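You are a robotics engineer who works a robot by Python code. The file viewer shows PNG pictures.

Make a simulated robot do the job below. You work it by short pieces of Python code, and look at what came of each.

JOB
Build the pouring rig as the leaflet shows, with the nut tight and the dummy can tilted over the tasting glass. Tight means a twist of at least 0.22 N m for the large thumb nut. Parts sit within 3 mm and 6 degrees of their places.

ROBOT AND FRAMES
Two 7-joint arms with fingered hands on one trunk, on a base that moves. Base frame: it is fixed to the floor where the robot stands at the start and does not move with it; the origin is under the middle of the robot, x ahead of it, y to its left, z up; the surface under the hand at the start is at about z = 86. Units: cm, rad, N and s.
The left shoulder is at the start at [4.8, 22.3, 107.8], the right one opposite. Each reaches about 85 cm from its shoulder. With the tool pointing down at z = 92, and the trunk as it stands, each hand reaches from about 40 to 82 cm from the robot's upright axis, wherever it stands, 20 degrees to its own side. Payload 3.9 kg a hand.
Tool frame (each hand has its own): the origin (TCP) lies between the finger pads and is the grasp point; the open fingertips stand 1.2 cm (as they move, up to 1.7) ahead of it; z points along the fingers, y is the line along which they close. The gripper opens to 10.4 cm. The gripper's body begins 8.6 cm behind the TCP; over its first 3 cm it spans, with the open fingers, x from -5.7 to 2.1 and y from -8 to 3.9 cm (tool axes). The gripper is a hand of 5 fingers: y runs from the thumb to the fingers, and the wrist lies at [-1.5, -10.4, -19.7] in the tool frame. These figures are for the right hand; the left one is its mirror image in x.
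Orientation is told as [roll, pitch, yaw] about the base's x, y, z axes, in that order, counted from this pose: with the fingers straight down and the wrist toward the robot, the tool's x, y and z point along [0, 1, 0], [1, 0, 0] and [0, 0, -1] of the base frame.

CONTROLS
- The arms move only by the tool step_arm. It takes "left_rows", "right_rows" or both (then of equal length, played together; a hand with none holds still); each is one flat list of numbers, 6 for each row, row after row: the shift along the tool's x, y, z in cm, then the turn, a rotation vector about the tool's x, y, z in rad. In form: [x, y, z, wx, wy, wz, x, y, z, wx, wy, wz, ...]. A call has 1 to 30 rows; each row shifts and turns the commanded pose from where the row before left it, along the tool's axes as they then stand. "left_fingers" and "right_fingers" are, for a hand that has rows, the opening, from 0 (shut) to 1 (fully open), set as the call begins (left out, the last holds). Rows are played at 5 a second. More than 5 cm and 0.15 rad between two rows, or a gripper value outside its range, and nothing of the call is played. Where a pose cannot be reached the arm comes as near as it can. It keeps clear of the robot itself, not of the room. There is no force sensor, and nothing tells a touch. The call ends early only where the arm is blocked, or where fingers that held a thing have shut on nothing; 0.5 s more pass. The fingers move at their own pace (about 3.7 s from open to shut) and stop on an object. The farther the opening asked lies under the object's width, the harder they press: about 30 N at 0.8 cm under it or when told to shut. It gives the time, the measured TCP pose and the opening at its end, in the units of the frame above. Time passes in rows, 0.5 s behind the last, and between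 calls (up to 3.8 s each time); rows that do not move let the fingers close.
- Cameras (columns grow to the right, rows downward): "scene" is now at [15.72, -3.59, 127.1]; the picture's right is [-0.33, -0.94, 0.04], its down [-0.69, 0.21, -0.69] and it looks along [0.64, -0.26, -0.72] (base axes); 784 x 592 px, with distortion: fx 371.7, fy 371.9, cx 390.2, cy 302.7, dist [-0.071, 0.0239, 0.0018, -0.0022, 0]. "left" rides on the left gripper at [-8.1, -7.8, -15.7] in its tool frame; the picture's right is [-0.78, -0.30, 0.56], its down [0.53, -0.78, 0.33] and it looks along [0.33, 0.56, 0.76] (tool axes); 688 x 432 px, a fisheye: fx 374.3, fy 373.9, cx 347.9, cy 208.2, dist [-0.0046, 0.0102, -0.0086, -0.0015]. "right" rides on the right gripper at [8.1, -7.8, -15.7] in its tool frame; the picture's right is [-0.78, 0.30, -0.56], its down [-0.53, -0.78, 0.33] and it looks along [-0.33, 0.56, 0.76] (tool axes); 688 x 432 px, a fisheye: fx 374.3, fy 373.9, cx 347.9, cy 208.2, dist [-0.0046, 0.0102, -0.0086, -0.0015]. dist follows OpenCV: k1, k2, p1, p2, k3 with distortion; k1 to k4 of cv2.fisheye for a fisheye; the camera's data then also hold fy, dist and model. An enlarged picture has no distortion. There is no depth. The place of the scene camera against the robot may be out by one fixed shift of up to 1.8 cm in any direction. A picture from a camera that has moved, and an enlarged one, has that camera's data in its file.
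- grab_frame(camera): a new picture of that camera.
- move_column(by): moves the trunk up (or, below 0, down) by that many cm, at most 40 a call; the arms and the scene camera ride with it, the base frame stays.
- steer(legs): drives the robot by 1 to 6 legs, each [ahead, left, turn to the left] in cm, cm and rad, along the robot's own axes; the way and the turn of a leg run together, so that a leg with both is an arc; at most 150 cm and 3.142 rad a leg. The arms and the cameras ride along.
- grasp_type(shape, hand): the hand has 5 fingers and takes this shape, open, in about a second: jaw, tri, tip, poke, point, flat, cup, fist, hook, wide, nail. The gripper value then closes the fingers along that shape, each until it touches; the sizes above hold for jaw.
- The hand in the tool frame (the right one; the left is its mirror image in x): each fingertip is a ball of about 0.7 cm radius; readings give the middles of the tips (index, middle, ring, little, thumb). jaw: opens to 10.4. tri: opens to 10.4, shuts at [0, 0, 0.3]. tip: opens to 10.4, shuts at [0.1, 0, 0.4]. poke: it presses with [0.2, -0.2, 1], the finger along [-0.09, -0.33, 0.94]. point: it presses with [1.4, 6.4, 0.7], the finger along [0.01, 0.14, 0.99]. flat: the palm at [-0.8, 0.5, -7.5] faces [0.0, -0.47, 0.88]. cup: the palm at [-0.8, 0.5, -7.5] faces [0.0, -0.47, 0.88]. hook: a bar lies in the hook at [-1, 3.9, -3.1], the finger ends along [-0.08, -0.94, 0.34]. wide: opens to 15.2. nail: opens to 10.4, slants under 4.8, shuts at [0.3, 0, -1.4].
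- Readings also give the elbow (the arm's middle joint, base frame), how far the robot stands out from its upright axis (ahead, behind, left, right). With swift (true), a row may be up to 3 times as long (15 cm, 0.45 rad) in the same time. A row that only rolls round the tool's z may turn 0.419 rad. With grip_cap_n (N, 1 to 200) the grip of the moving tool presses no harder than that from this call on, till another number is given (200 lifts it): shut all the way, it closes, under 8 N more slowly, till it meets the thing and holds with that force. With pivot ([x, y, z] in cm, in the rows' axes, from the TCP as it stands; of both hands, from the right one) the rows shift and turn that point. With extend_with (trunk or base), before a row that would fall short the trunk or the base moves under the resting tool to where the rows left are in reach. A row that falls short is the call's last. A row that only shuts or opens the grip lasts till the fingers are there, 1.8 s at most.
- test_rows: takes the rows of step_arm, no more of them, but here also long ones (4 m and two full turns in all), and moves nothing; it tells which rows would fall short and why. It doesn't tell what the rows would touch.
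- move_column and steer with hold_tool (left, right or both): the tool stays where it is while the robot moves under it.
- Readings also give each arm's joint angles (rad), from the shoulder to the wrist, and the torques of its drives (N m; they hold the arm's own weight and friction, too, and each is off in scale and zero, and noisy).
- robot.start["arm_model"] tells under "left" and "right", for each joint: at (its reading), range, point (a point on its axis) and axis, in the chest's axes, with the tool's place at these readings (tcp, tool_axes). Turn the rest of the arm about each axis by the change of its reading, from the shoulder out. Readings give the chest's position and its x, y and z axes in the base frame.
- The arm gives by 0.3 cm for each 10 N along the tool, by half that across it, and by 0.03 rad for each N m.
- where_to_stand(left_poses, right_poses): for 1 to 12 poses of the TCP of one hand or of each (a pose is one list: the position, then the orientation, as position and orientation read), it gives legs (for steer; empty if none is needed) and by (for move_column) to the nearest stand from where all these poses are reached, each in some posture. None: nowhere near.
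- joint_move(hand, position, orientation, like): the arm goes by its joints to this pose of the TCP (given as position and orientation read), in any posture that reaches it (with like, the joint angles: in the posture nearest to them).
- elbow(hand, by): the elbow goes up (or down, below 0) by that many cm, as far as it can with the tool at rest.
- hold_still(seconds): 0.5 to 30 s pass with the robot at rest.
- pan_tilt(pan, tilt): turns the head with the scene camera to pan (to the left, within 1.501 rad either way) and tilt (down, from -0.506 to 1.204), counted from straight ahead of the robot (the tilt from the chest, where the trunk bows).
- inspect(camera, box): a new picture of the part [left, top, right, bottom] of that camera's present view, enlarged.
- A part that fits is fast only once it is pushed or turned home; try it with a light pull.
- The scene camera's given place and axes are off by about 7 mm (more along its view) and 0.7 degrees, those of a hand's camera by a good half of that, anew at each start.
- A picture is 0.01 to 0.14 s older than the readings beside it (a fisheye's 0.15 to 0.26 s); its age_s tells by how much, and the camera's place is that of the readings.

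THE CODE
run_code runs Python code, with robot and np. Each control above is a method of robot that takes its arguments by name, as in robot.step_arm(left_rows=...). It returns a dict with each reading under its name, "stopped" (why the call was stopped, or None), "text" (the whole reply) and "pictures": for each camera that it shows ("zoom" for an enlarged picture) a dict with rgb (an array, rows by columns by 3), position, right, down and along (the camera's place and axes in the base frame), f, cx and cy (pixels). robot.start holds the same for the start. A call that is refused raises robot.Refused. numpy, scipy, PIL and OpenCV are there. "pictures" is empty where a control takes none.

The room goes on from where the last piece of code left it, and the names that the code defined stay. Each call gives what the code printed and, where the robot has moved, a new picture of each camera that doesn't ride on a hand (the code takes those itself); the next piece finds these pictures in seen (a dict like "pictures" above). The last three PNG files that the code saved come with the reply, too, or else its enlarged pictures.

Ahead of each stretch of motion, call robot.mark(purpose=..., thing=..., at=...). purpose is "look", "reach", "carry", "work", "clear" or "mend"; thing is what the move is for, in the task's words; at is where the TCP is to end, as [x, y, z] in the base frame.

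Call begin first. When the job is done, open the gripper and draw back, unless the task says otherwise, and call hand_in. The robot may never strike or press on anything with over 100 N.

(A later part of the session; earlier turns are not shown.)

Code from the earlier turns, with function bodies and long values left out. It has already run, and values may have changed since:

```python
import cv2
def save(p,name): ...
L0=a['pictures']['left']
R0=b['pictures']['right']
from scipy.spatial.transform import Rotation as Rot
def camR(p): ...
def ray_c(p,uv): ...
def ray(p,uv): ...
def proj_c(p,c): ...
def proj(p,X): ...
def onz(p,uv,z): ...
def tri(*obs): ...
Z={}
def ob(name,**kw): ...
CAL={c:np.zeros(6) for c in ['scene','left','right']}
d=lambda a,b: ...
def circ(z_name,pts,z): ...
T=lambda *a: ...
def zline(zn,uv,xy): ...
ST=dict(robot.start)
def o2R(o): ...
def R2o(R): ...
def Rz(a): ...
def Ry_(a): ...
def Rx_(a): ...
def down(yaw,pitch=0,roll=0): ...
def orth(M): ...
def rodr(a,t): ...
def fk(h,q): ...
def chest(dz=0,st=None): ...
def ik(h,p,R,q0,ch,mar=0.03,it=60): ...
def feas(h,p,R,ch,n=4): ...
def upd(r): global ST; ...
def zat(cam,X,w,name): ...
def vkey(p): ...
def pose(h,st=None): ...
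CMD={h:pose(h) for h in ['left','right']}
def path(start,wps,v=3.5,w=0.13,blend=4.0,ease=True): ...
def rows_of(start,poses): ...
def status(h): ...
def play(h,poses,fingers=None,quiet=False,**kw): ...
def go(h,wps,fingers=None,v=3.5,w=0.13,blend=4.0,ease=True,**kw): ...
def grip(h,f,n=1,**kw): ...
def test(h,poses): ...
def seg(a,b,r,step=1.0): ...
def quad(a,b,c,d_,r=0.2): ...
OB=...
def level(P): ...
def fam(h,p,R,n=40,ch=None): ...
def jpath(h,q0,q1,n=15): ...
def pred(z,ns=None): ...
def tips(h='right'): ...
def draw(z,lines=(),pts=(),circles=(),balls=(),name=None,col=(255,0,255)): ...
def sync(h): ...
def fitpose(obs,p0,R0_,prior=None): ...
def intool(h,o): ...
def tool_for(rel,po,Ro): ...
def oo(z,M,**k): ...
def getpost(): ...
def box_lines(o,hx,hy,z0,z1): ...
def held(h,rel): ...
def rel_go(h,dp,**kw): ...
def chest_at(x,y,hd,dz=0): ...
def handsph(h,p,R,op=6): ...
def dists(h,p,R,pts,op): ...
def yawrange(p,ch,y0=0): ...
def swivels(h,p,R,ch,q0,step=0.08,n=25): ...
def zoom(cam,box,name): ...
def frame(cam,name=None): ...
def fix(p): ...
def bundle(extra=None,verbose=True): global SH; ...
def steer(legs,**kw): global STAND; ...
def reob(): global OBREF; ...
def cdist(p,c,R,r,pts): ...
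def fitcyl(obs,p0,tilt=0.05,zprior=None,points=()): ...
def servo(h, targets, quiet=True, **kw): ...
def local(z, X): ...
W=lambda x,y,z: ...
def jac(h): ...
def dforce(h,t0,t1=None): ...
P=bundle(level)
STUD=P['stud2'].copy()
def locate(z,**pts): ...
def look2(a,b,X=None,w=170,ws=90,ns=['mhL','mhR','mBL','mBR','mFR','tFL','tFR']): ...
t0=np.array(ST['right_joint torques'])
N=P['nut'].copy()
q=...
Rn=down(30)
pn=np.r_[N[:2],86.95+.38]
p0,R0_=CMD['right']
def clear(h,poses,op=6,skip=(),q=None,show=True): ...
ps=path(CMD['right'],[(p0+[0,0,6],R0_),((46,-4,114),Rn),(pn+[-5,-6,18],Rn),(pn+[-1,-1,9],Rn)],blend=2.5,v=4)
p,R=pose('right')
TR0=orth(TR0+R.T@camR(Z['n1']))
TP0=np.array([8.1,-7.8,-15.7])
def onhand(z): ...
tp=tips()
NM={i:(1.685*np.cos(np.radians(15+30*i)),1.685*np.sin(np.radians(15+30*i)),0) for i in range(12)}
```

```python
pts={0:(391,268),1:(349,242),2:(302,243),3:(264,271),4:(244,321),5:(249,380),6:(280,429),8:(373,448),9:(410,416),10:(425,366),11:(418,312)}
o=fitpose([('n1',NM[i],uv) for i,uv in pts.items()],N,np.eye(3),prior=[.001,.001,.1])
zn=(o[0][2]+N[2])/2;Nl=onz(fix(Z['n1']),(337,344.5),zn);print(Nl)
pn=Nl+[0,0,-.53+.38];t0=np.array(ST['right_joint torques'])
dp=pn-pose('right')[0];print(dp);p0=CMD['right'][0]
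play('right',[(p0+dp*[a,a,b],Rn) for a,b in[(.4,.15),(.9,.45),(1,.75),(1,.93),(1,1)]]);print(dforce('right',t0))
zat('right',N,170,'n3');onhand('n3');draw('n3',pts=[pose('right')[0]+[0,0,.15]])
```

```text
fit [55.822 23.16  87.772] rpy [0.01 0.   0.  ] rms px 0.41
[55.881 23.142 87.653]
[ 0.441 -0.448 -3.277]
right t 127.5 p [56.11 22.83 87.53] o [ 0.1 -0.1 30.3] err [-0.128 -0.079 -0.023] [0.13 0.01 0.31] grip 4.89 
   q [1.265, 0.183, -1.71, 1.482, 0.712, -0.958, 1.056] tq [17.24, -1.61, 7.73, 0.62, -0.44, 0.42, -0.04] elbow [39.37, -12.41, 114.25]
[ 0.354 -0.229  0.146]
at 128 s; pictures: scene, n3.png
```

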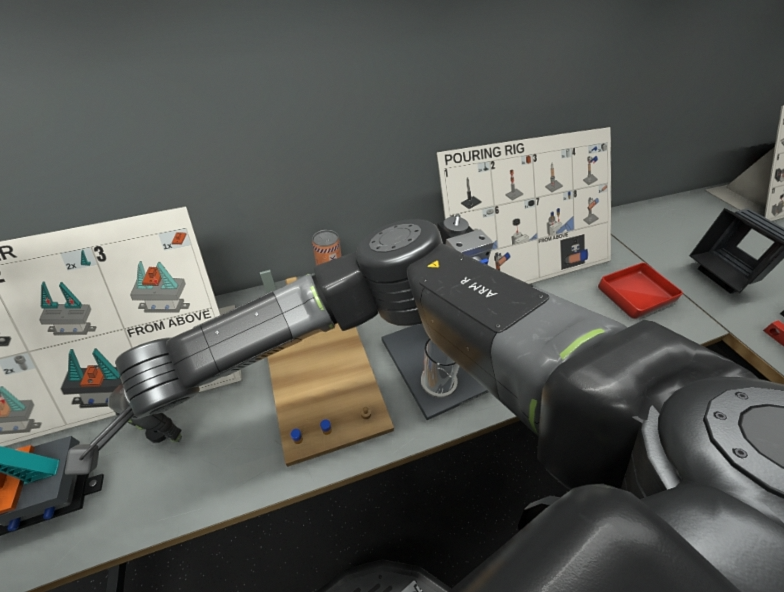

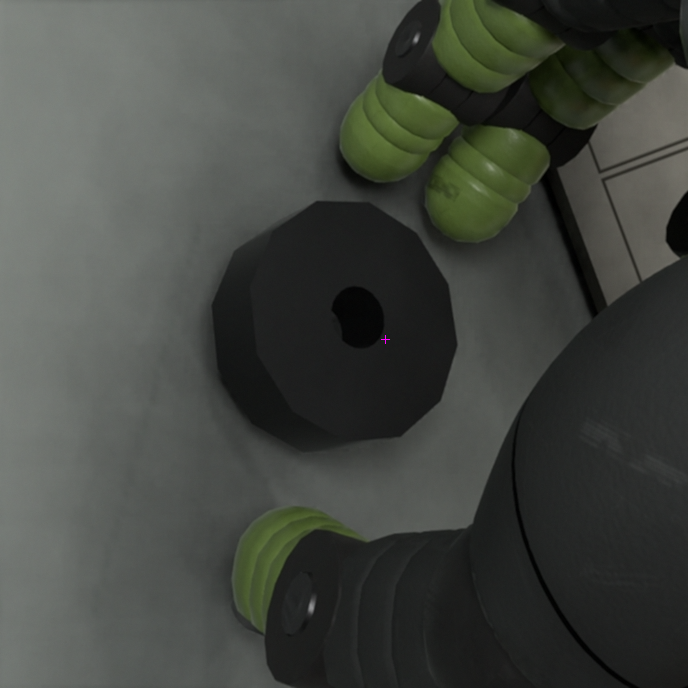

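```python
pts={0:(417,234),1:(368,202),2:(316,200),3:(273,231),4:(252,286),5:(258,353),6:(294,411),8:(401,436),9:(441,401),10:(457,344),11:(449,284)}
o=fitpose([('n3',NM[i],uv) for i,uv in pts.items()],N,np.eye(3),prior=[.001,.001,.1])
Nl=onz(fix(Z['n3']),(357.5,317),(o[0][2]+N[2])/2);dp=Nl+[0,0,-.2]-pose('right')[0];print(Nl,dp)
rel_go('right',dp);print(dforce('right',t0))
grip('right',0.0,3,grip_cap_n=10);print(ST['right_fingertips'])
zat('right',N,170,'n4');onhand('n4');draw('n4',pts=[pose('right')[0]+[0,0,.2]])
```

```text
fit [55.958 23.292 87.632] rpy [-0.    0.01 -0.1 ] rms px 0.62
[55.977 23.289 87.583] [-0.133  0.459 -0.147]
right t 128.1 p [55.9  23.57 87.31] o [ 0.1 -0.1 30.3] err [-0.205  0.202 -0.096] [0.13 0.01 0.31] grip 4.89 
   q [1.26, 0.166, -1.709, 1.466, 0.709, -0.96, 1.058] tq [17.42, -1.52, 7.71, 0.55, -0.6, 0.24, 0.06] elbow [39.14, -11.52, 114.28]
[-0.146 -0.05   0.141]
right t 130.3 p [55.91 23.53 87.31] o [ 0.1 -0.1 30.3] err [-0.195  0.162 -0.096] [0.13 0.01 0.31] grip 2.59 
   q [1.26, 0.166, -1.709, 1.466, 0.709, -0.96, 1.058] tq [18.1, -1.23, 7.62, 0.97, -0.48, 0.33, 0.02] elbow [39.14, -11.52, 114.28]
[[0.94, 1.87, 0.38], [-0.87, 2.01, 0.4], [-2.48, -0.72, -6.25], [-3.61, -0.69, -6.78], [0.02, -2.19, 0.36]]
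at 130 s; pictures: scene, n4.png
```

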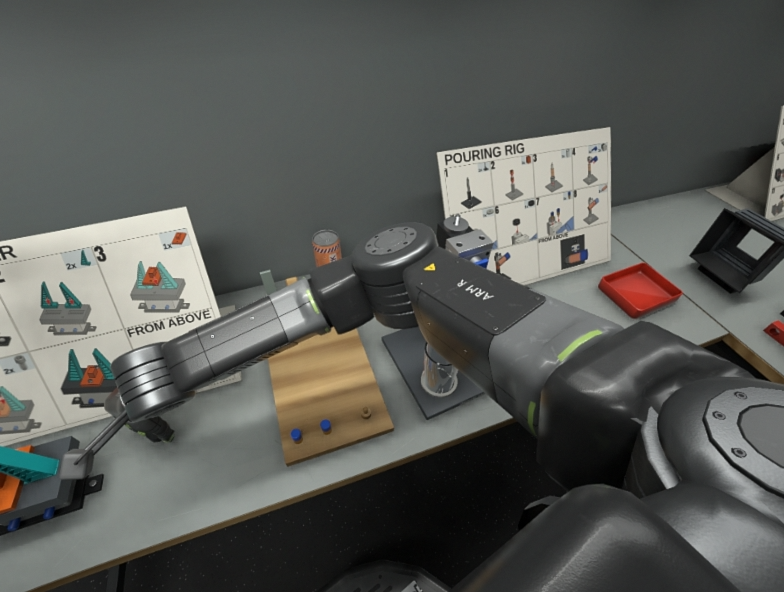

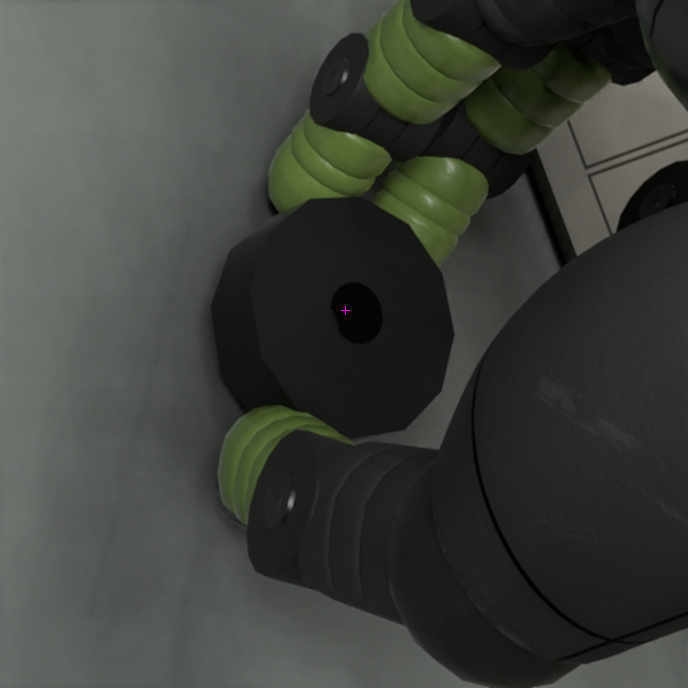

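```python
NH=1.5
Y0=70;Rh=down(Y0);ph=STUD+[0,0,NH-.3]
p0,R0_=CMD['right']
ps=path(CMD['right'],[(p0+[0,0,6],R0_),(p0+[-5,-6,20],R0_),((46,-6,117),down(45)),(ph+[0,0,4],Rh),(ph+[0,0,1.6],Rh)],blend=2.5,v=3.8)
clear('right',ps,op=3)
robot.mark(purpose='carry',thing='large thumb nut',at=[float(x) for x in ph])
play('right',ps);print(ST['right_fingertips'])
def test(h,poses):
    if len(poses)>30: poses=[poses[int(i)] for i in np.linspace(0,len(poses)-1,30)]
    print(robot.test_rows(**{h+'_rows':rows_of(CMD[h],poses)})['text'].split('\n')[0])
for ys in [range(Y0,-170,-15),range(Y0,200,10)]:
    ps=[(ph,down(y)) for y in ys];print(list(ys));test('right',ps);clear('right',ps,op=4.5)
look2('n5','n6',STUD+[0,0,1],w=200,ws=100,ns=['mhL','mhR','mBL','mBR','mFR','stud2'])
```

```text
{('post', 'hand'): (2.2, 20), ('leaf2', 'hand'): (2.6, 0), ('head', 'hand'): (3.6, 20), ('table', 'hand'): (1.7, 0), ('head', 'arm'): (6.6, 0)} q [ 1.597  1.407 -1.252  1.601  2.129 -1.544 -0.942] elbow [ 15.295 -39.836 125.416]
right t 135.6 p [ 45.83 -25.97 115.66] o [-0.1 -0.2 70. ] err [ 0.007  0.066 -0.118] [ 0.2  -0.13 -0.04] grip 2.7 
   q [1.588, 1.41, -1.241, 1.614, 2.128, -1.538, -0.934] tq [9.92, -0.41, 7.9, -0.88, 0.56, 0.48, 0.05] elbow [15.36, -40.16, 125.32]
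[[0.94, 1.87, 0.38], [-0.87, 2.01, 0.4], [-2.45, -0.4, -6.63], [-3.74, -0.58, -7.0], [0.02, -2.19, 0.36]]
[70, 55, 40, 25, 10, -5, -20, -35, -50, -65, -80, -95, -110, -125, -140, -155]
every row is in reach
ik fail 15 [ 2.331  0.736 -2.536  1.408  2.118 -1.974  2.972]
{('post', 'hand'): (1.8, 4), ('head', 'hand'): (2.0, 14)} q [ 2.331  0.736 -2.536  1.408  2.118 -1.974  2.972] elbow [ 27.491 -29.266 140.585]
[70, 80, 90, 100, 110, 120, 130, 140, 150, 160, 170, 180, 190]
every row is in reach
ik fail 12 [ 2.314  0.788 -2.49   1.424  2.223 -1.977 -2.972]
{('post', 'hand'): (1.9, 12), ('head', 'hand'): (1.9, 4)} q [ 2.314  0.788 -2.49   1.424  2.223 -1.977 -2.972] elbow [ 26.906 -30.483 139.579]
n5 {'mhL': (196, 181), 'mhR': (137, 375), 'mBL': (289, 169), 'mBR': (211, 454), 'mFR': (36, 407), 'stud2': (395, 322)}
n6 {'mhL': (394, 528), 'mhR': (572, 473), 'mBL': (297, 486), 'mBR': (562, 407), 'mFR': (663, 508), 'stud2': (386, 298)}
at 136 s; pictures: scene, n5.png, n6.png
```

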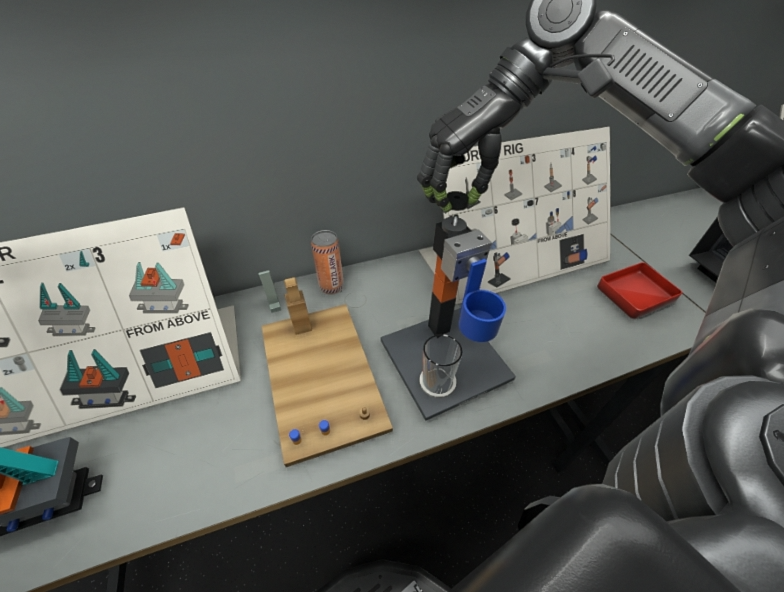

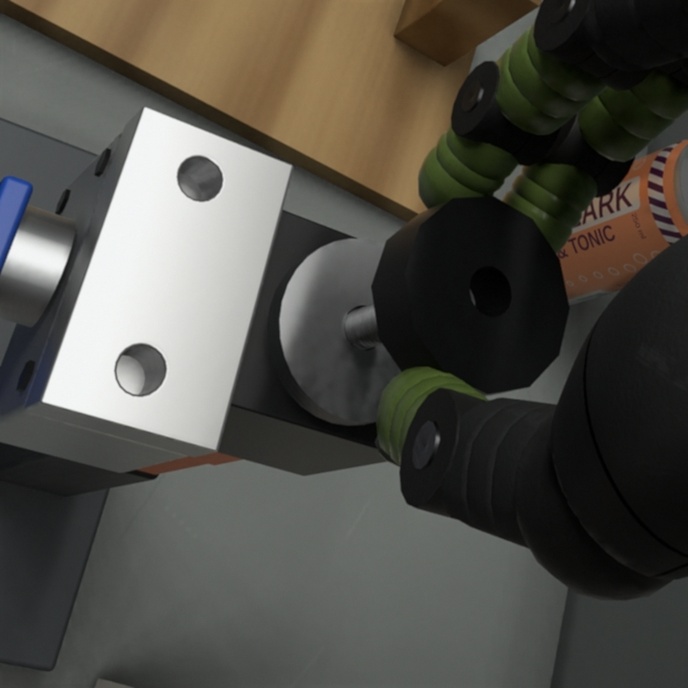

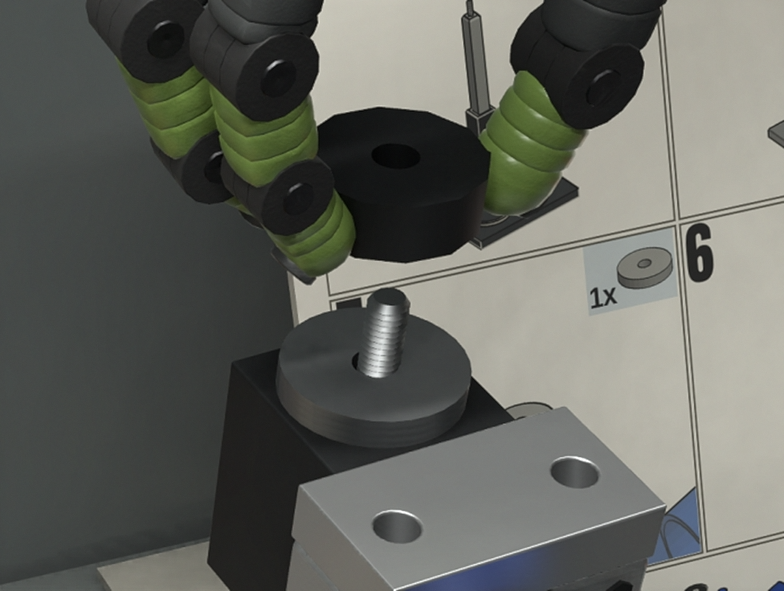

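```python
def bright(z,g=0.45):
    Z[z]['rgb']=(255*(Z[z]['rgb']/255.)**g).astype(np.uint8);save(Z[z],z+'.png')
locate('n5',mhL=(200,178),mhR=(141,370),mBL=(292,166),mBR=(216,450),mFR=(42,402))
locate('n6',mhL=(397,527),mhR=(575,472),mBL=(300,485),mBR=(565,407),mFR=(666,507),stud2=(388,297))
X,e=T('n5',(490.5,291.5),'n6',(395.5,156));print(X,e,X-STUD)
bright('n5');bright('n6')
Rn0=Rz(40)
for z in['n5','n6']: print({i:proj(fix(Z[z]),X+Rn0@NM[i])[0].round(0).tolist() for i in NM})
```

```text
n5 view [-0.039  0.05  -0.104] [-0.03 -0.01  0.02] rms 0.46
n6 view [-0.014  0.01   0.009] [-0.01 -0.03  0.01] rms 0.39
[ 46.121 -26.008 115.704] [0.045, 0.045] [0.298 0.028 2.726]
{0: [537.0, 222.0], 1: [500.0, 198.0], 2: [459.0, 198.0], 3: [426.0, 223.0], 4: [409.0, 268.0], 5: [415.0, 322.0], 6: [444.0, 367.0], 7: [486.0, 391.0], 8: [528.0, 386.0], 9: [558.0, 357.0], 10: [571.0, 312.0], 11: [563.0, 263.0]}
{0: [302.0, 158.0], 1: [320.0, 184.0], 2: [360.0, 203.0], 3: [410.0, 210.0], 4: [457.0, 203.0], 5: [487.0, 184.0], 6: [492.0, 158.0], 7: [472.0, 133.0], 8: [433.0, 115.0], 9: [385.0, 108.0], 10: [340.0, 115.0], 11: [309.0, 133.0]}
at 136 s; pictures: n5.png, n6.png
```

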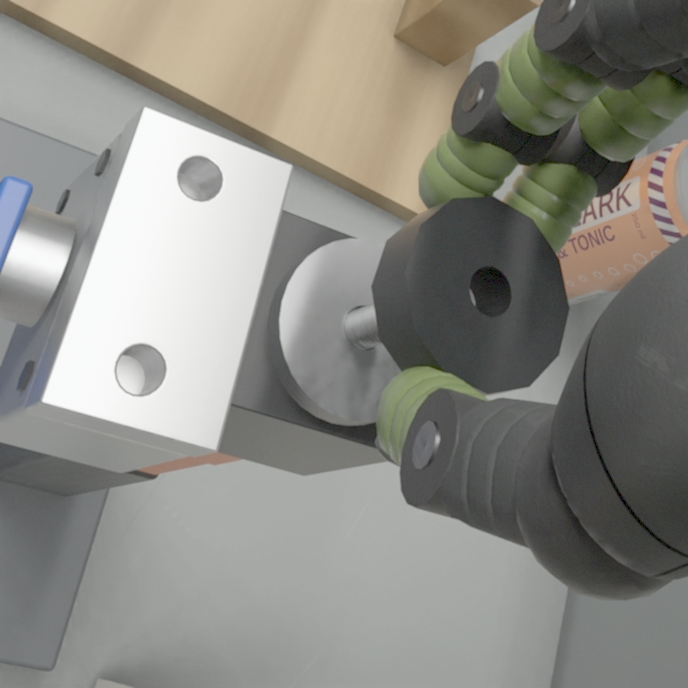

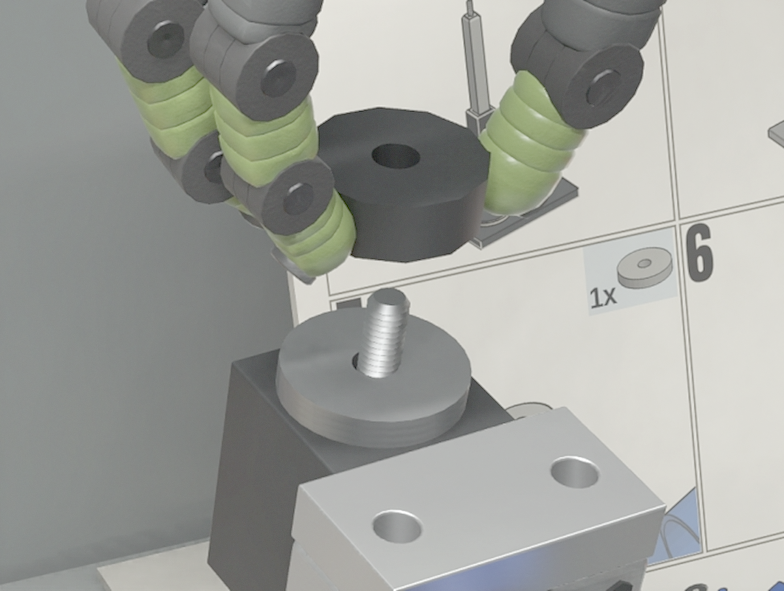

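```python
NM['c']=(0,0,0)
def nutfit(**zz):
    return fitpose([(z,NM[i],uv) for z,pts in zz.items() for i,uv in pts.items()],X,Rn0)
o=nutfit(n5={0:(532,220),1:(494,197),2:(453,199),3:(420,224),4:(406,270),5:(413,324),6:(443,369),7:(487,393),8:(528,386),9:(558,355),10:(569,309),11:(560,260),'c':(490.5,291.5)},
 n6={2:(360,201),3:(410,207),4:(457,200),5:(487,181),6:(491,155),7:(470,131),8:(430,113),9:(381,107),10:(338,114),'c':(395.5,156)})
rel=intool('right',o);print(rel[0]);dd=STUD-(o[0]-NH*o[1][:,2]);print(dd)
p0=CMD['right'][0]
play('right',[(p0+[dd[0]*a,dd[1]*a,(dd[2]+.25)*b],Rh) for a,b in[(.6,.3),(1,.75),(1,1)]])
look2('n7','n8',STUD+[0,0,1],w=200,ws=100,ns=['mhL','mhR','mBL','mBR','mFR','stud2']);bright('n7');bright('n8')
```

```text
fit [ 46.102 -26.002 115.708] rpy [-0.11  0.5  41.53] rms px 1.85
[-0.266  0.063 -0.047]
[-0.271 -0.023 -1.23 ]
right t 136.5 p [ 45.57 -25.95 114.49] o [-0.1 -0.2 70. ] err [ 0.018  0.109 -0.308] [ 0.2  -0.13 -0.04] grip 2.62 
   q [1.564, 1.429, -1.25, 1.637, 2.129, -1.51, -0.948] tq [9.12, 0.64, 7.73, -0.88, 0.65, 0.42, -0.01] elbow [14.77, -40.0, 125.12]
n7 {'mhL': (180, 180), 'mhR': (121, 384), 'mBL': (276, 169), 'mBR': (199, 468), 'mFR': (15, 417), 'stud2': (391, 328)}
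n8 {'mhL': (394, 528), 'mhR': (572, 473), 'mBL': (297, 486), 'mBR': (562, 407), 'mFR': (663, 508), 'stud2': (386, 298)}
at 137 s; pictures: scene, n7.png, n8.png
```

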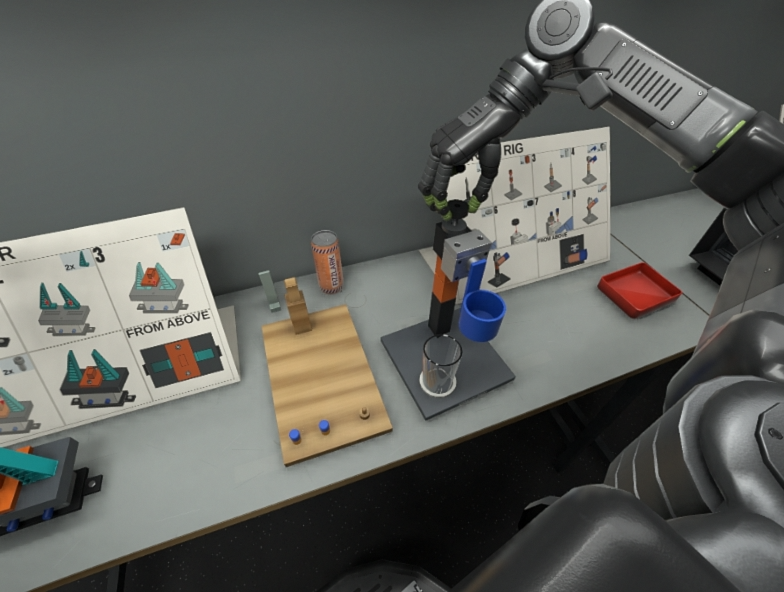

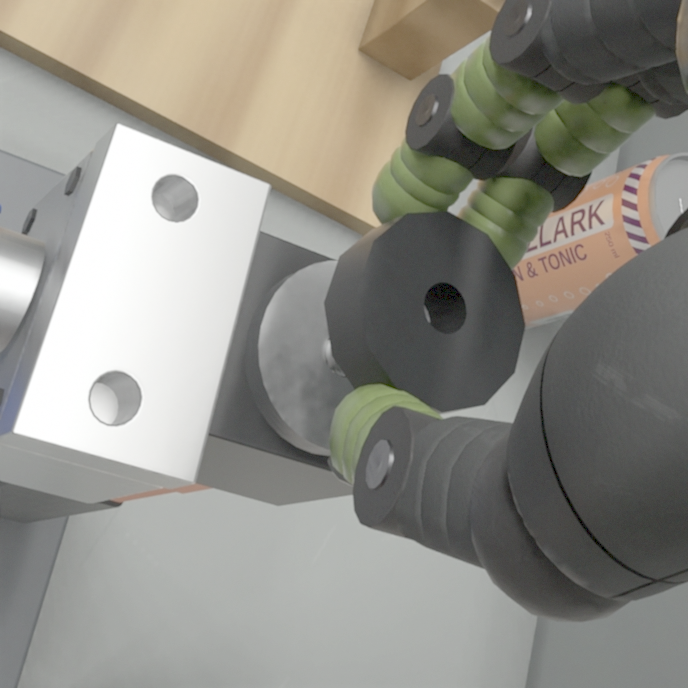

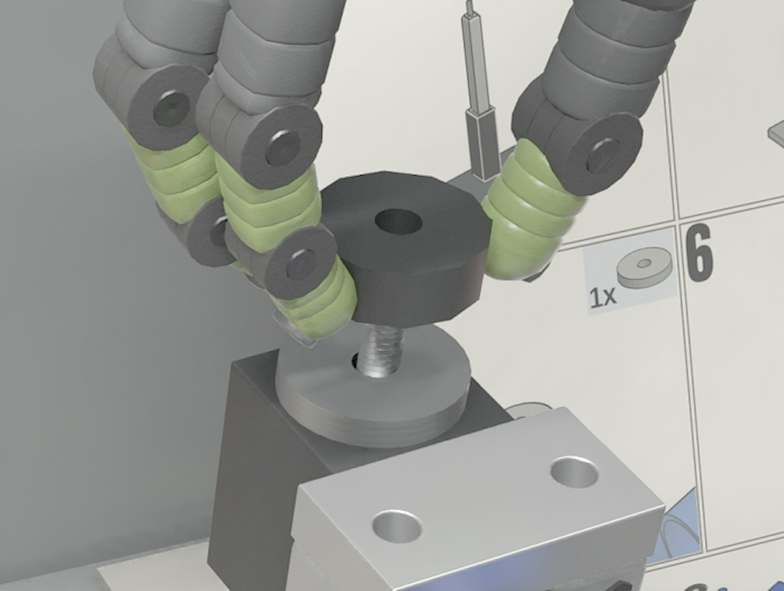

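```python
locate('n7',mhL=(175,198),mhR=(115.5,398.5),mBL=(271,185),mBR=(194,483),mFR=(12,432))
locate('n8',mhL=(396.5,527),mhR=(574.5,472),mBL=(299.5,485),mBR=(565,407),mFR=(666,507))
X,e=T('n7',(445,307.5),'n8',(398,221));print(X,e,X-STUD)
```

```text
n7 view [ 0.131 -0.245 -0.214] [ 0.18  0.03 -0.03] rms 0.82
n8 view [-0.012  0.011  0.008] [-0.02 -0.03 -0.01] rms 0.31
[ 45.762 -25.771 114.806] [0.116, 0.116] [-0.061  0.265  1.828]
at 137 s; pictures: none, as the robot has not moved
```

```python
def settle(s=0.5): upd(robot.hold_still(seconds=s));status('right')
settle()
look2('n9','n10',STUD+[0,0,1],w=200,ws=100,ns=['mhL','mhR','mBL','mBR','mFR','stud2']);bright('n9');bright('n10')
```

```text
right t 137.0 p [ 45.55 -25.98 114.51] o [-0.1 -0.2 70. ] err [-0.002  0.079 -0.288] [ 0.2  -0.13 -0.04] grip 2.61 
   q [1.564, 1.429, -1.25, 1.637, 2.129, -1.51, -0.948] tq [9.9, 0.5, 7.81, -1.03, 0.63, 0.39, 0.04] elbow [14.77, -40.0, 125.12]
n9 {'mhL': (178, 179), 'mhR': (118, 382), 'mBL': (273, 167), 'mBR': (196, 466), 'mFR': (13, 416), 'stud2': (388, 327)}
n10 {'mhL': (394, 528), 'mhR': (572, 473), 'mBL': (297, 486), 'mBR': (562, 407), 'mFR': (663, 508), 'stud2': (386, 298)}
at 137 s; pictures: scene, n9.png, n10.png
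```

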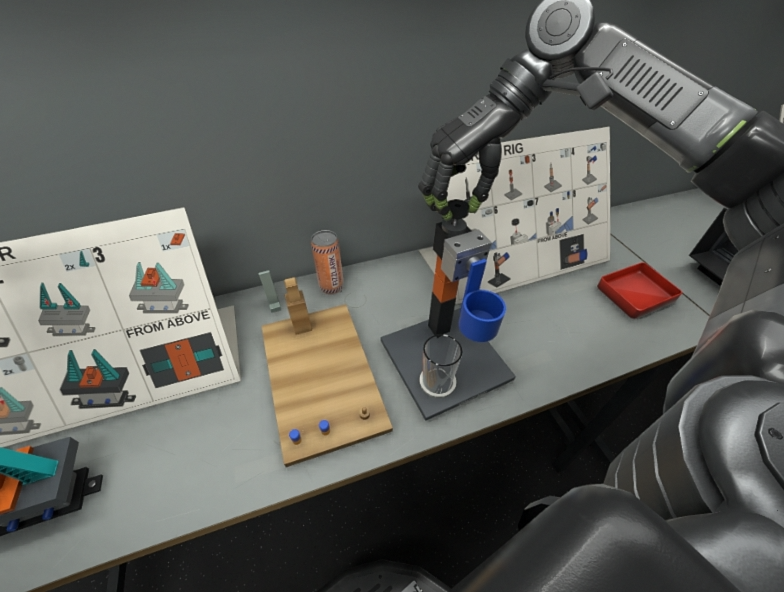

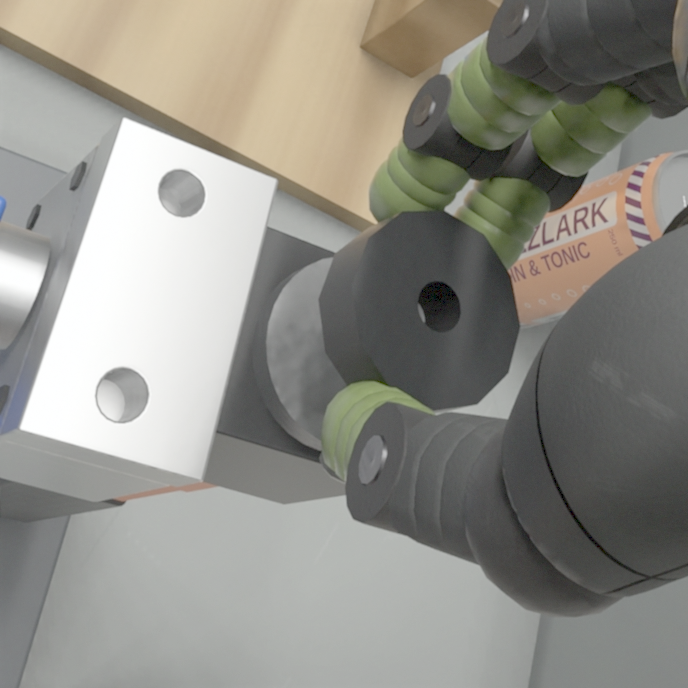

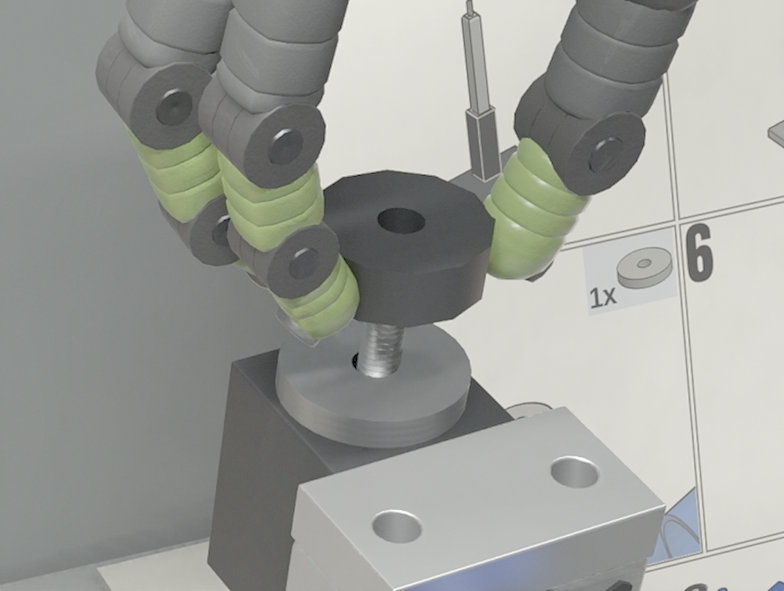

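```python
locate('n9',mhL=(182,193),mhR=(122,395),mBL=(278,180),mBR=(202,480),mFR=(18,429))
locate('n10',mhL=(396.5,527),mhR=(574.5,472),mBL=(299.5,485),mBR=(565,407),mFR=(666,507))
X,e=T('n9',(439,306.5),'n10',(401,220.5));print(X,e,X-STUD)
o=nutfit(n9={0:(482,234),1:(444,210),2:(404,212),7:(434,409),8:(475,405),9:(506,374),10:(519,326),11:(510,276),'c':(439,306.5)},
 n10={2:(365,266),3:(415,272),4:(462,265),5:(491,246),6:(495,219),7:(474,195),8:(435,177),9:(387,170),10:(343,177),'c':(401,220.5)})
print(o[0]-STUD,intool('right',o)[0])
```

```text
n9 view [-0.048 -0.175 -0.016] [ 0.15 -0.07 -0.03] rms 0.77
n10 view [-0.012  0.008  0.008] [-0.01 -0.03 -0.01] rms 0.32
[ 45.616 -25.813 114.768] [0.003, 0.003] [-0.207  0.222  1.791]
fit [ 45.613 -25.809 114.769] rpy [ 0.61  0.48 40.98] rms px 0.74
[-0.21   0.227  1.791] [-0.001  0.183 -0.258]
at 137 s; pictures: none, as the robot has not moved
```

```python
def truetool(z):
    p=fix(Z[z]);c=CAL['right'];Rc=camR(p)@Rot.from_rotvec(c[3:]).as_matrix().T;pc=p['position']-Rc@c[:3];R=Rc@TR0.T;return pc-R@TP0,R
tp_,tR=truetool('n9');print(tp_,np.degrees(R2o(tR)),tR.T@(o[0]-tp_))
rel_go('right',[.22,-.25,-.05],quiet=True);settle()
look2('n11','n12',STUD+[0,0,1],w=200,ws=100,ns=['mhL','mhR','mBL','mBR','mFR','stud2']);bright('n11');bright('n12')
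```

```text
[ 45.529 -25.776 114.481] [ 0.046 -0.101 70.228] [-0.091 -0.003 -0.288]
right t 138.4 p [ 45.72 -26.18 114.7 ] o [-0.1 -0.2 70. ] err [-0.052  0.129 -0.048] [ 0.2  -0.13 -0.04] grip 2.61 
   q [1.564, 1.424, -1.25, 1.621, 2.128, -1.515, -0.956] tq [9.62, 0.02, 7.81, -0.87, 0.64, 0.39, 0.0] elbow [14.81, -40.11, 125.33]
n11 {'mhL': (180, 184), 'mhR': (120, 385), 'mBL': (275, 173), 'mBR': (198, 469), 'mFR': (15, 418), 'stud2': (389, 330)}
n12 {'mhL': (397, 526), 'mhR': (574, 471), 'mBL': (299, 485), 'mBR': (565, 406), 'mFR': (665, 507), 'stud2': (389, 296)}
at 138 s; pictures: scene, n11.png, n12.png
```

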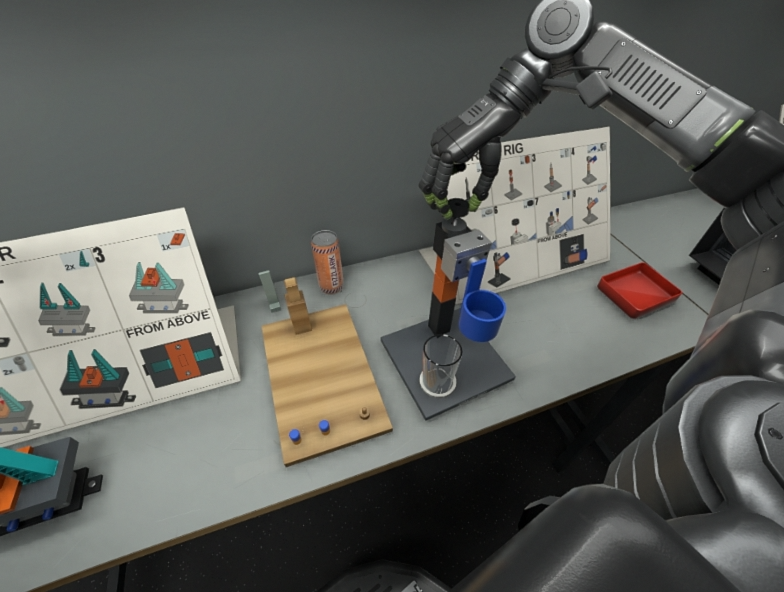

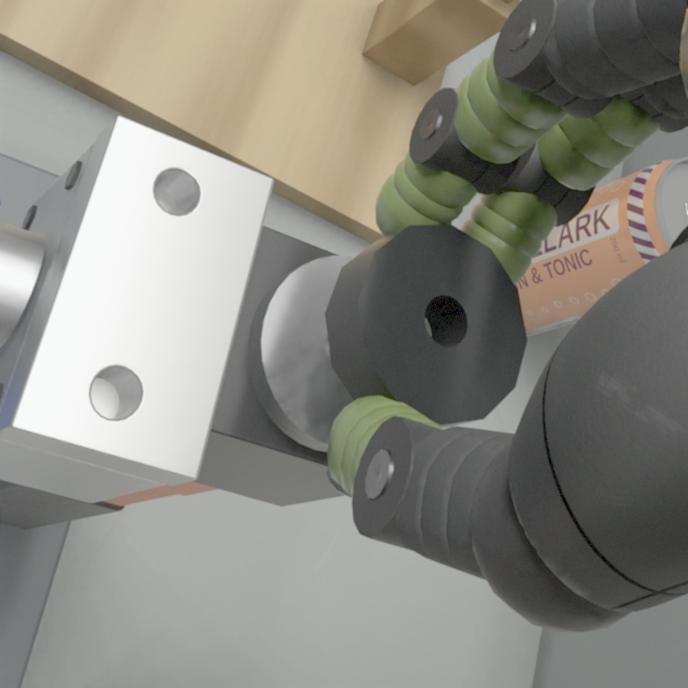

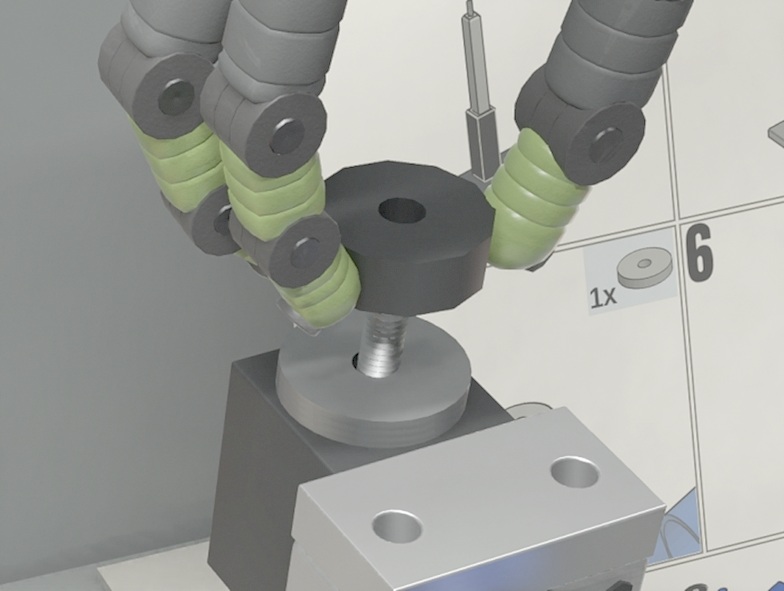

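```python
locate('n11',mhL=(177,191),mhR=(116.5,392.5),mBL=(273,180),mBR=(195,477),mFR=(12,426))
locate('n12',mhL=(396.5,527),mhR=(574.5,472),mBL=(299.5,485),mBR=(565,407),mFR=(666,507))
X,e=T('n11',(446,320.5),'n12',(402,210));print(X,e,X-STUD)
dd=STUD-X;t0=np.mean([[9.62, 0.02, 7.81, -0.87, 0.64, 0.39, 0.0],[9.9, 0.5, 7.81, -1.03, 0.63, 0.39, 0.04],[9.12, 0.64, 7.73, -0.88, 0.65, 0.42, -0.01]],0)
if np.linalg.norm(dd[:2])<.12:
    p0=CMD['right'][0]
    play('right',[(p0+[dd[0],dd[1],-z],Rh) for z in[.2,.4,.55,.62]],quiet=True);settle();print(dforce('right',t0))
    look2('n13','n14',STUD+[0,0,1],w=200,ws=100,ns=['mhL','mhR','mBL','mBR','mFR','stud2']);bright('n13');bright('n14')
```

```text
n11 view [ 0.054 -0.099  0.003] [ 0.07  0.   -0.03] rms 0.36
n12 view [-0.01   0.01   0.008] [-0.01 -0.02 -0.  ] rms 0.32
[ 45.873 -26.063 114.772] [0.01, 0.01] [ 0.049 -0.028  1.794]
right t 140.2 p [ 45.67 -26.17 113.98] o [-0.1 -0.2 70. ] err [-0.053  0.111 -0.148] [ 0.2  -0.13 -0.04] grip 2.6 
   q [1.548, 1.433, -1.253, 1.634, 2.128, -1.497, -0.963] tq [9.58, 0.53, 7.89, -1.02, 0.64, 0.38, 0.01] elbow [14.54, -39.82, 125.26]
[ 0.123  0.23  -0.294]
n13 {'mhL': (169, 182), 'mhR': (110, 388), 'mBL': (266, 171), 'mBR': (190, 474), 'mFR': (3, 422), 'stud2': (385, 332)}
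n14 {'mhL': (396, 526), 'mhR': (574, 472), 'mBL': (299, 485), 'mBR': (564, 406), 'mFR': (665, 507), 'stud2': (388, 297)}
at 140 s; pictures: scene, n13.png, n14.png
```

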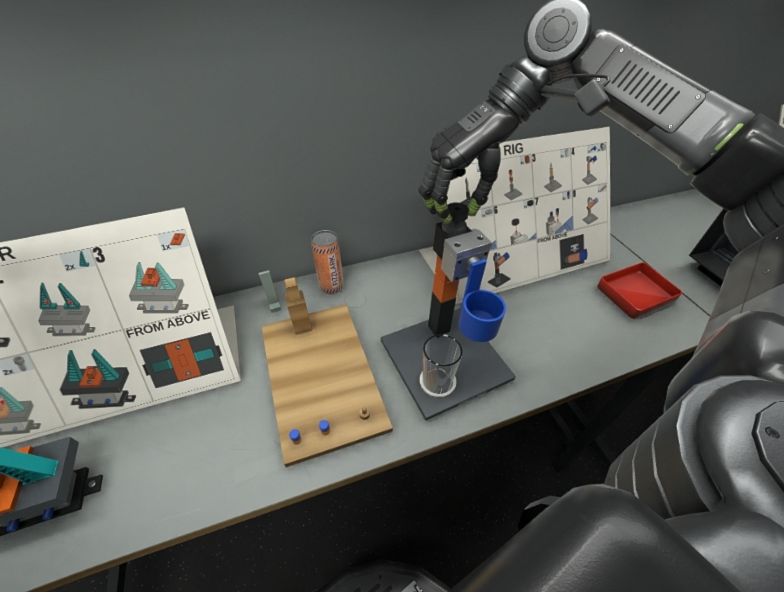

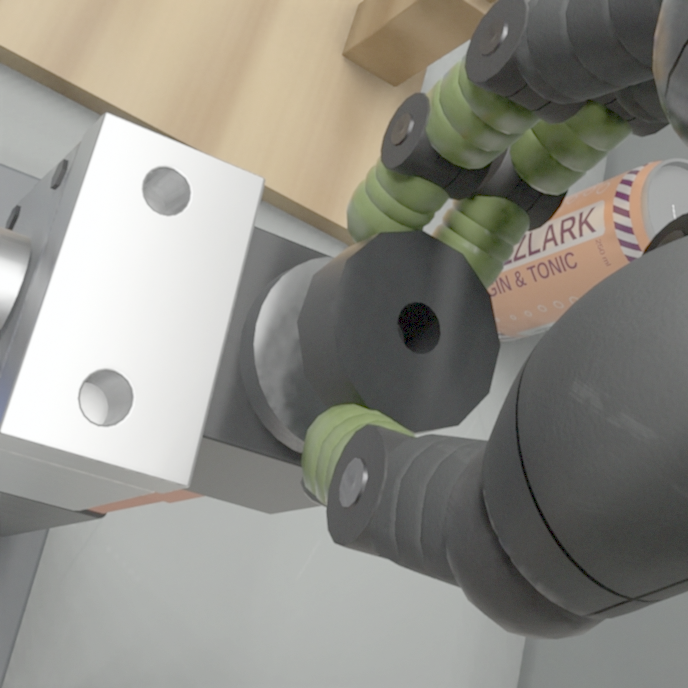

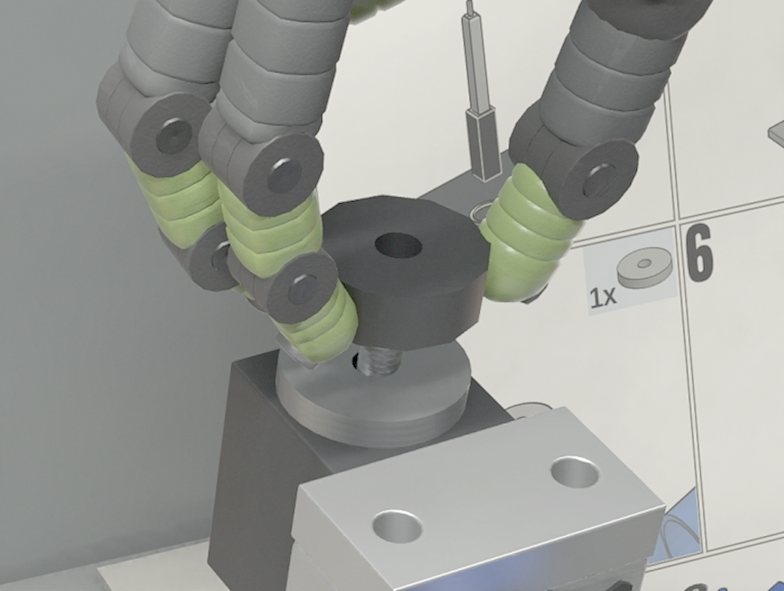

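```python
locate('n13',mhL=(166.5,191),mhR=(106,397.5),mBL=(264,179),mBR=(187,485))
locate('n14',mhL=(396.5,527),mhR=(574.5,472),mBL=(299.5,485),mBR=(565,407),mFR=(666,507))
X,e=T('n13',(419,327.5),'n14',(398,245));print(X,e,X-STUD)
for i in range(5):
    rel_go('right',[0,0,-.17],quiet=True);F=dforce('right',t0);print(pose('right')[0],CMD['right'][0],F)
    if F[2]>1.8: break
settle();print(dforce('right',t0))
look2('n15','n16',STUD+[0,0,1],w=200,ws=100,ns=['mhL','mhR','mBL','mBR','mFR','stud2']);bright('n15');bright('n16')
```

```text
n13 view [ 0.049 -0.117  0.049] [ 0.08 -0.   -0.03] rms 0.52
n14 view [-0.01   0.01   0.008] [-0.01 -0.02 -0.  ] rms 0.32
[ 45.793 -26.013 114.113] [0.013, 0.013] [-0.03   0.023  1.135]
[ 45.66 -26.23 113.73] [ 45.723 -26.281 113.958] [-0.296 -0.185  0.588]
[ 45.67 -26.2  113.53] [ 45.723 -26.281 113.788] [-0.156  0.113  0.652]
[ 45.67 -26.2  113.4 ] [ 45.723 -26.281 113.618] [ 0.558  0.013 -0.536]
[ 45.67 -26.16 113.35] [ 45.723 -26.281 113.448] [ 0.186 -2.244  3.396]
right t 142.9 p [ 45.6  -26.23 113.31] o [-0.2 -0.1 70. ] err [-0.123  0.051 -0.138] [ 0.05 -0.2  -0.04] grip 2.68 
   q [1.536, 1.436, -1.258, 1.641, 2.126, -1.48, -0.97] tq [8.3, -0.75, 6.86, -0.22, 0.81, 0.35, 0.06] elbow [14.38, -40.28, 125.1]
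[ 0.051 -2.481  3.028]
n15 {'mhL': (160, 178), 'mhR': (100, 391), 'mBL': (258, 167), 'mBR': (182, 480), 'stud2': (383, 333)}
n16 {'mhL': (392, 527), 'mhR': (569, 472), 'mBL': (294, 486), 'mBR': (560, 407), 'mFR': (660, 508), 'stud2': (384, 298)}
at 143 s; pictures: scene, n15.png, n16.png
```

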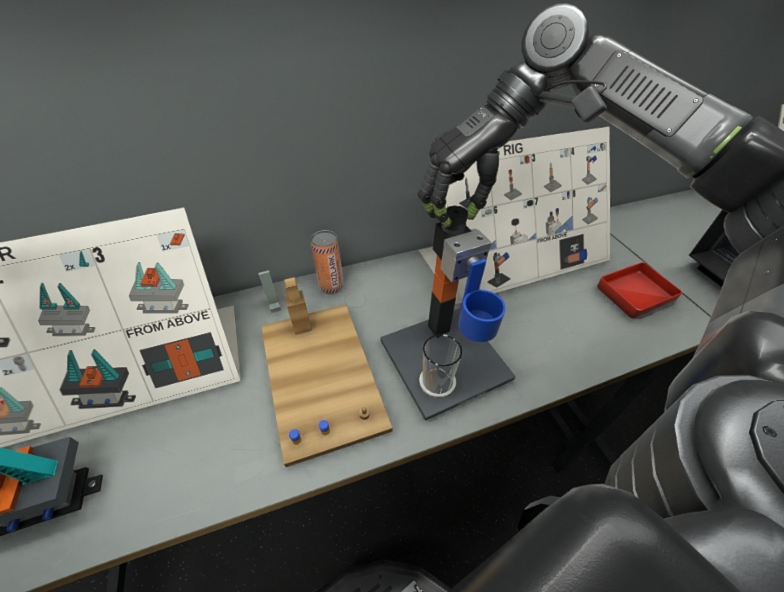

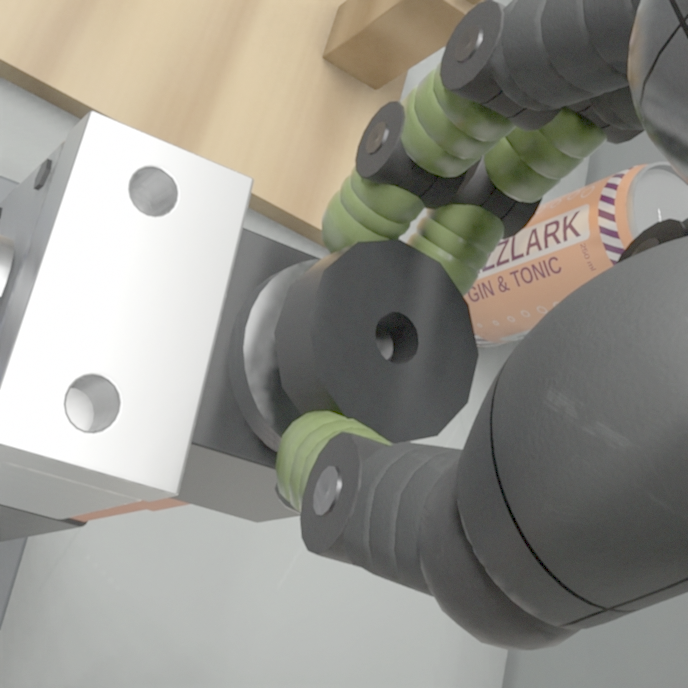

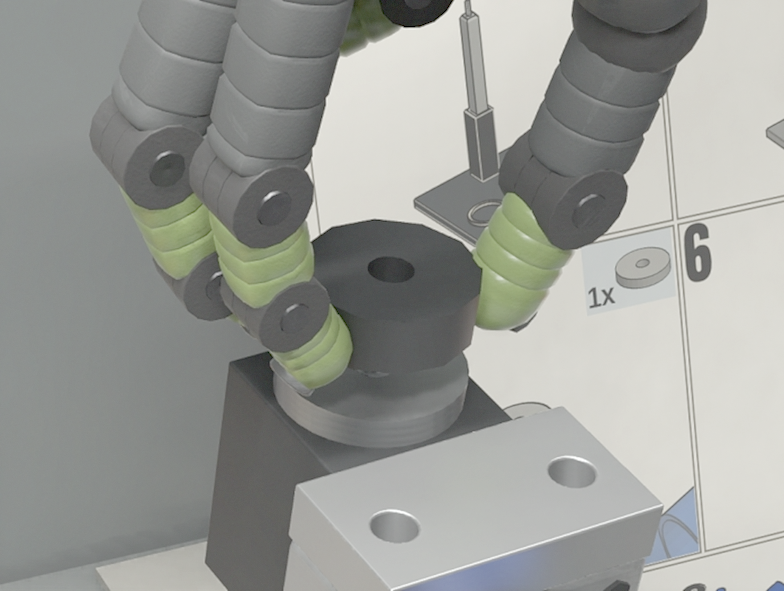

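```python
locate('n15',mhL=(153,191),mhR=(92,403),mBL=(253,179),mBR=(176,495))
locate('n16',mhL=(394.5,526.5),mhR=(572,472),mBL=(297,485),mBR=(562,407),mFR=(663,507))
X,e=T('n15',(396,337.5),'n16',(391,269.5));print(X,e,X-STUD)
NO=np.array([-.09,0,0]);AX=CMD['right'][0]+Rh@NO;print(AX)
def turnposes(y0,y1,z0,z1,step=15,off=None):
    n=int(np.ceil(abs(y1-y0)/step));wt=np.r_[.5,np.ones(n-1),.5];s=np.cumsum(wt)/wt.sum();out=[]
    for t in s:
        y=y0+(y1-y0)*t;R=down(y);out.append((np.r_[AX[:2],z0+(z1-z0)*t]-R@NO+(off(y) if off else 0),R))
    return out
robot.mark(purpose='work',thing='large thumb nut',at=[float(x) for x in AX-[0,0,.45]])
def pair(name):
    a=zoom('right',[250,190,450,390],'tmp_a');b=zoom('scene',[405,190,505,265],'tmp_b')
    ia=cv2.resize(a['rgb'],(400,400),interpolation=cv2.INTER_AREA);ib=cv2.resize(b['rgb'],(530,400),interpolation=cv2.INTER_AREA)
    Z[name+'a']=a;Z[name+'b']=b
    return (255*(np.hstack([ia,ib])/255.)**.55).astype(np.uint8)
ims=[pair('p0')]
play('right',turnposes(70,10,AX[2],AX[2]-.02));print(ST['right_fingertips']);ims.append(pair('p1'))
import os
def only(*ims):
    for f in ['tmp_a.png','tmp_b.png']:
        if os.path.exists(f): os.remove(f)
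    save(np.vstack(ims),'sheet.png')
only(*ims)
```

```text
n15 view [ 0.091 -0.155  0.079] [ 0.12  0.02 -0.02] rms 0.85
n16 view [-0.016  0.011  0.   ] [-0.01 -0.02 -0.01] rms 0.32
[ 45.788 -26.011 113.589] [0.003, 0.003] [-0.035  0.025  0.611]
[ 45.808 -26.312 113.448]
right t 144.3 p [ 45.7  -26.08 113.27] o [-0.1 -0.2 10. ] err [-0.092  0.143 -0.158] [-0.07 -0.25  0.03] grip 2.47 
   q [1.496, 1.614, -1.201, 2.073, 1.524, -1.201, 0.309] tq [5.22, 1.13, 7.09, -0.78, 0.12, 0.45, 0.08] elbow [8.2, -40.68, 125.15]
[[0.9, 1.88, 0.43], [-0.82, 1.92, 0.43], [-2.45, -0.4, -6.63], [-3.74, -0.58, -7.0], [0.08, -2.04, 0.27]]
at 144 s; pictures: scene, sheet.png
```

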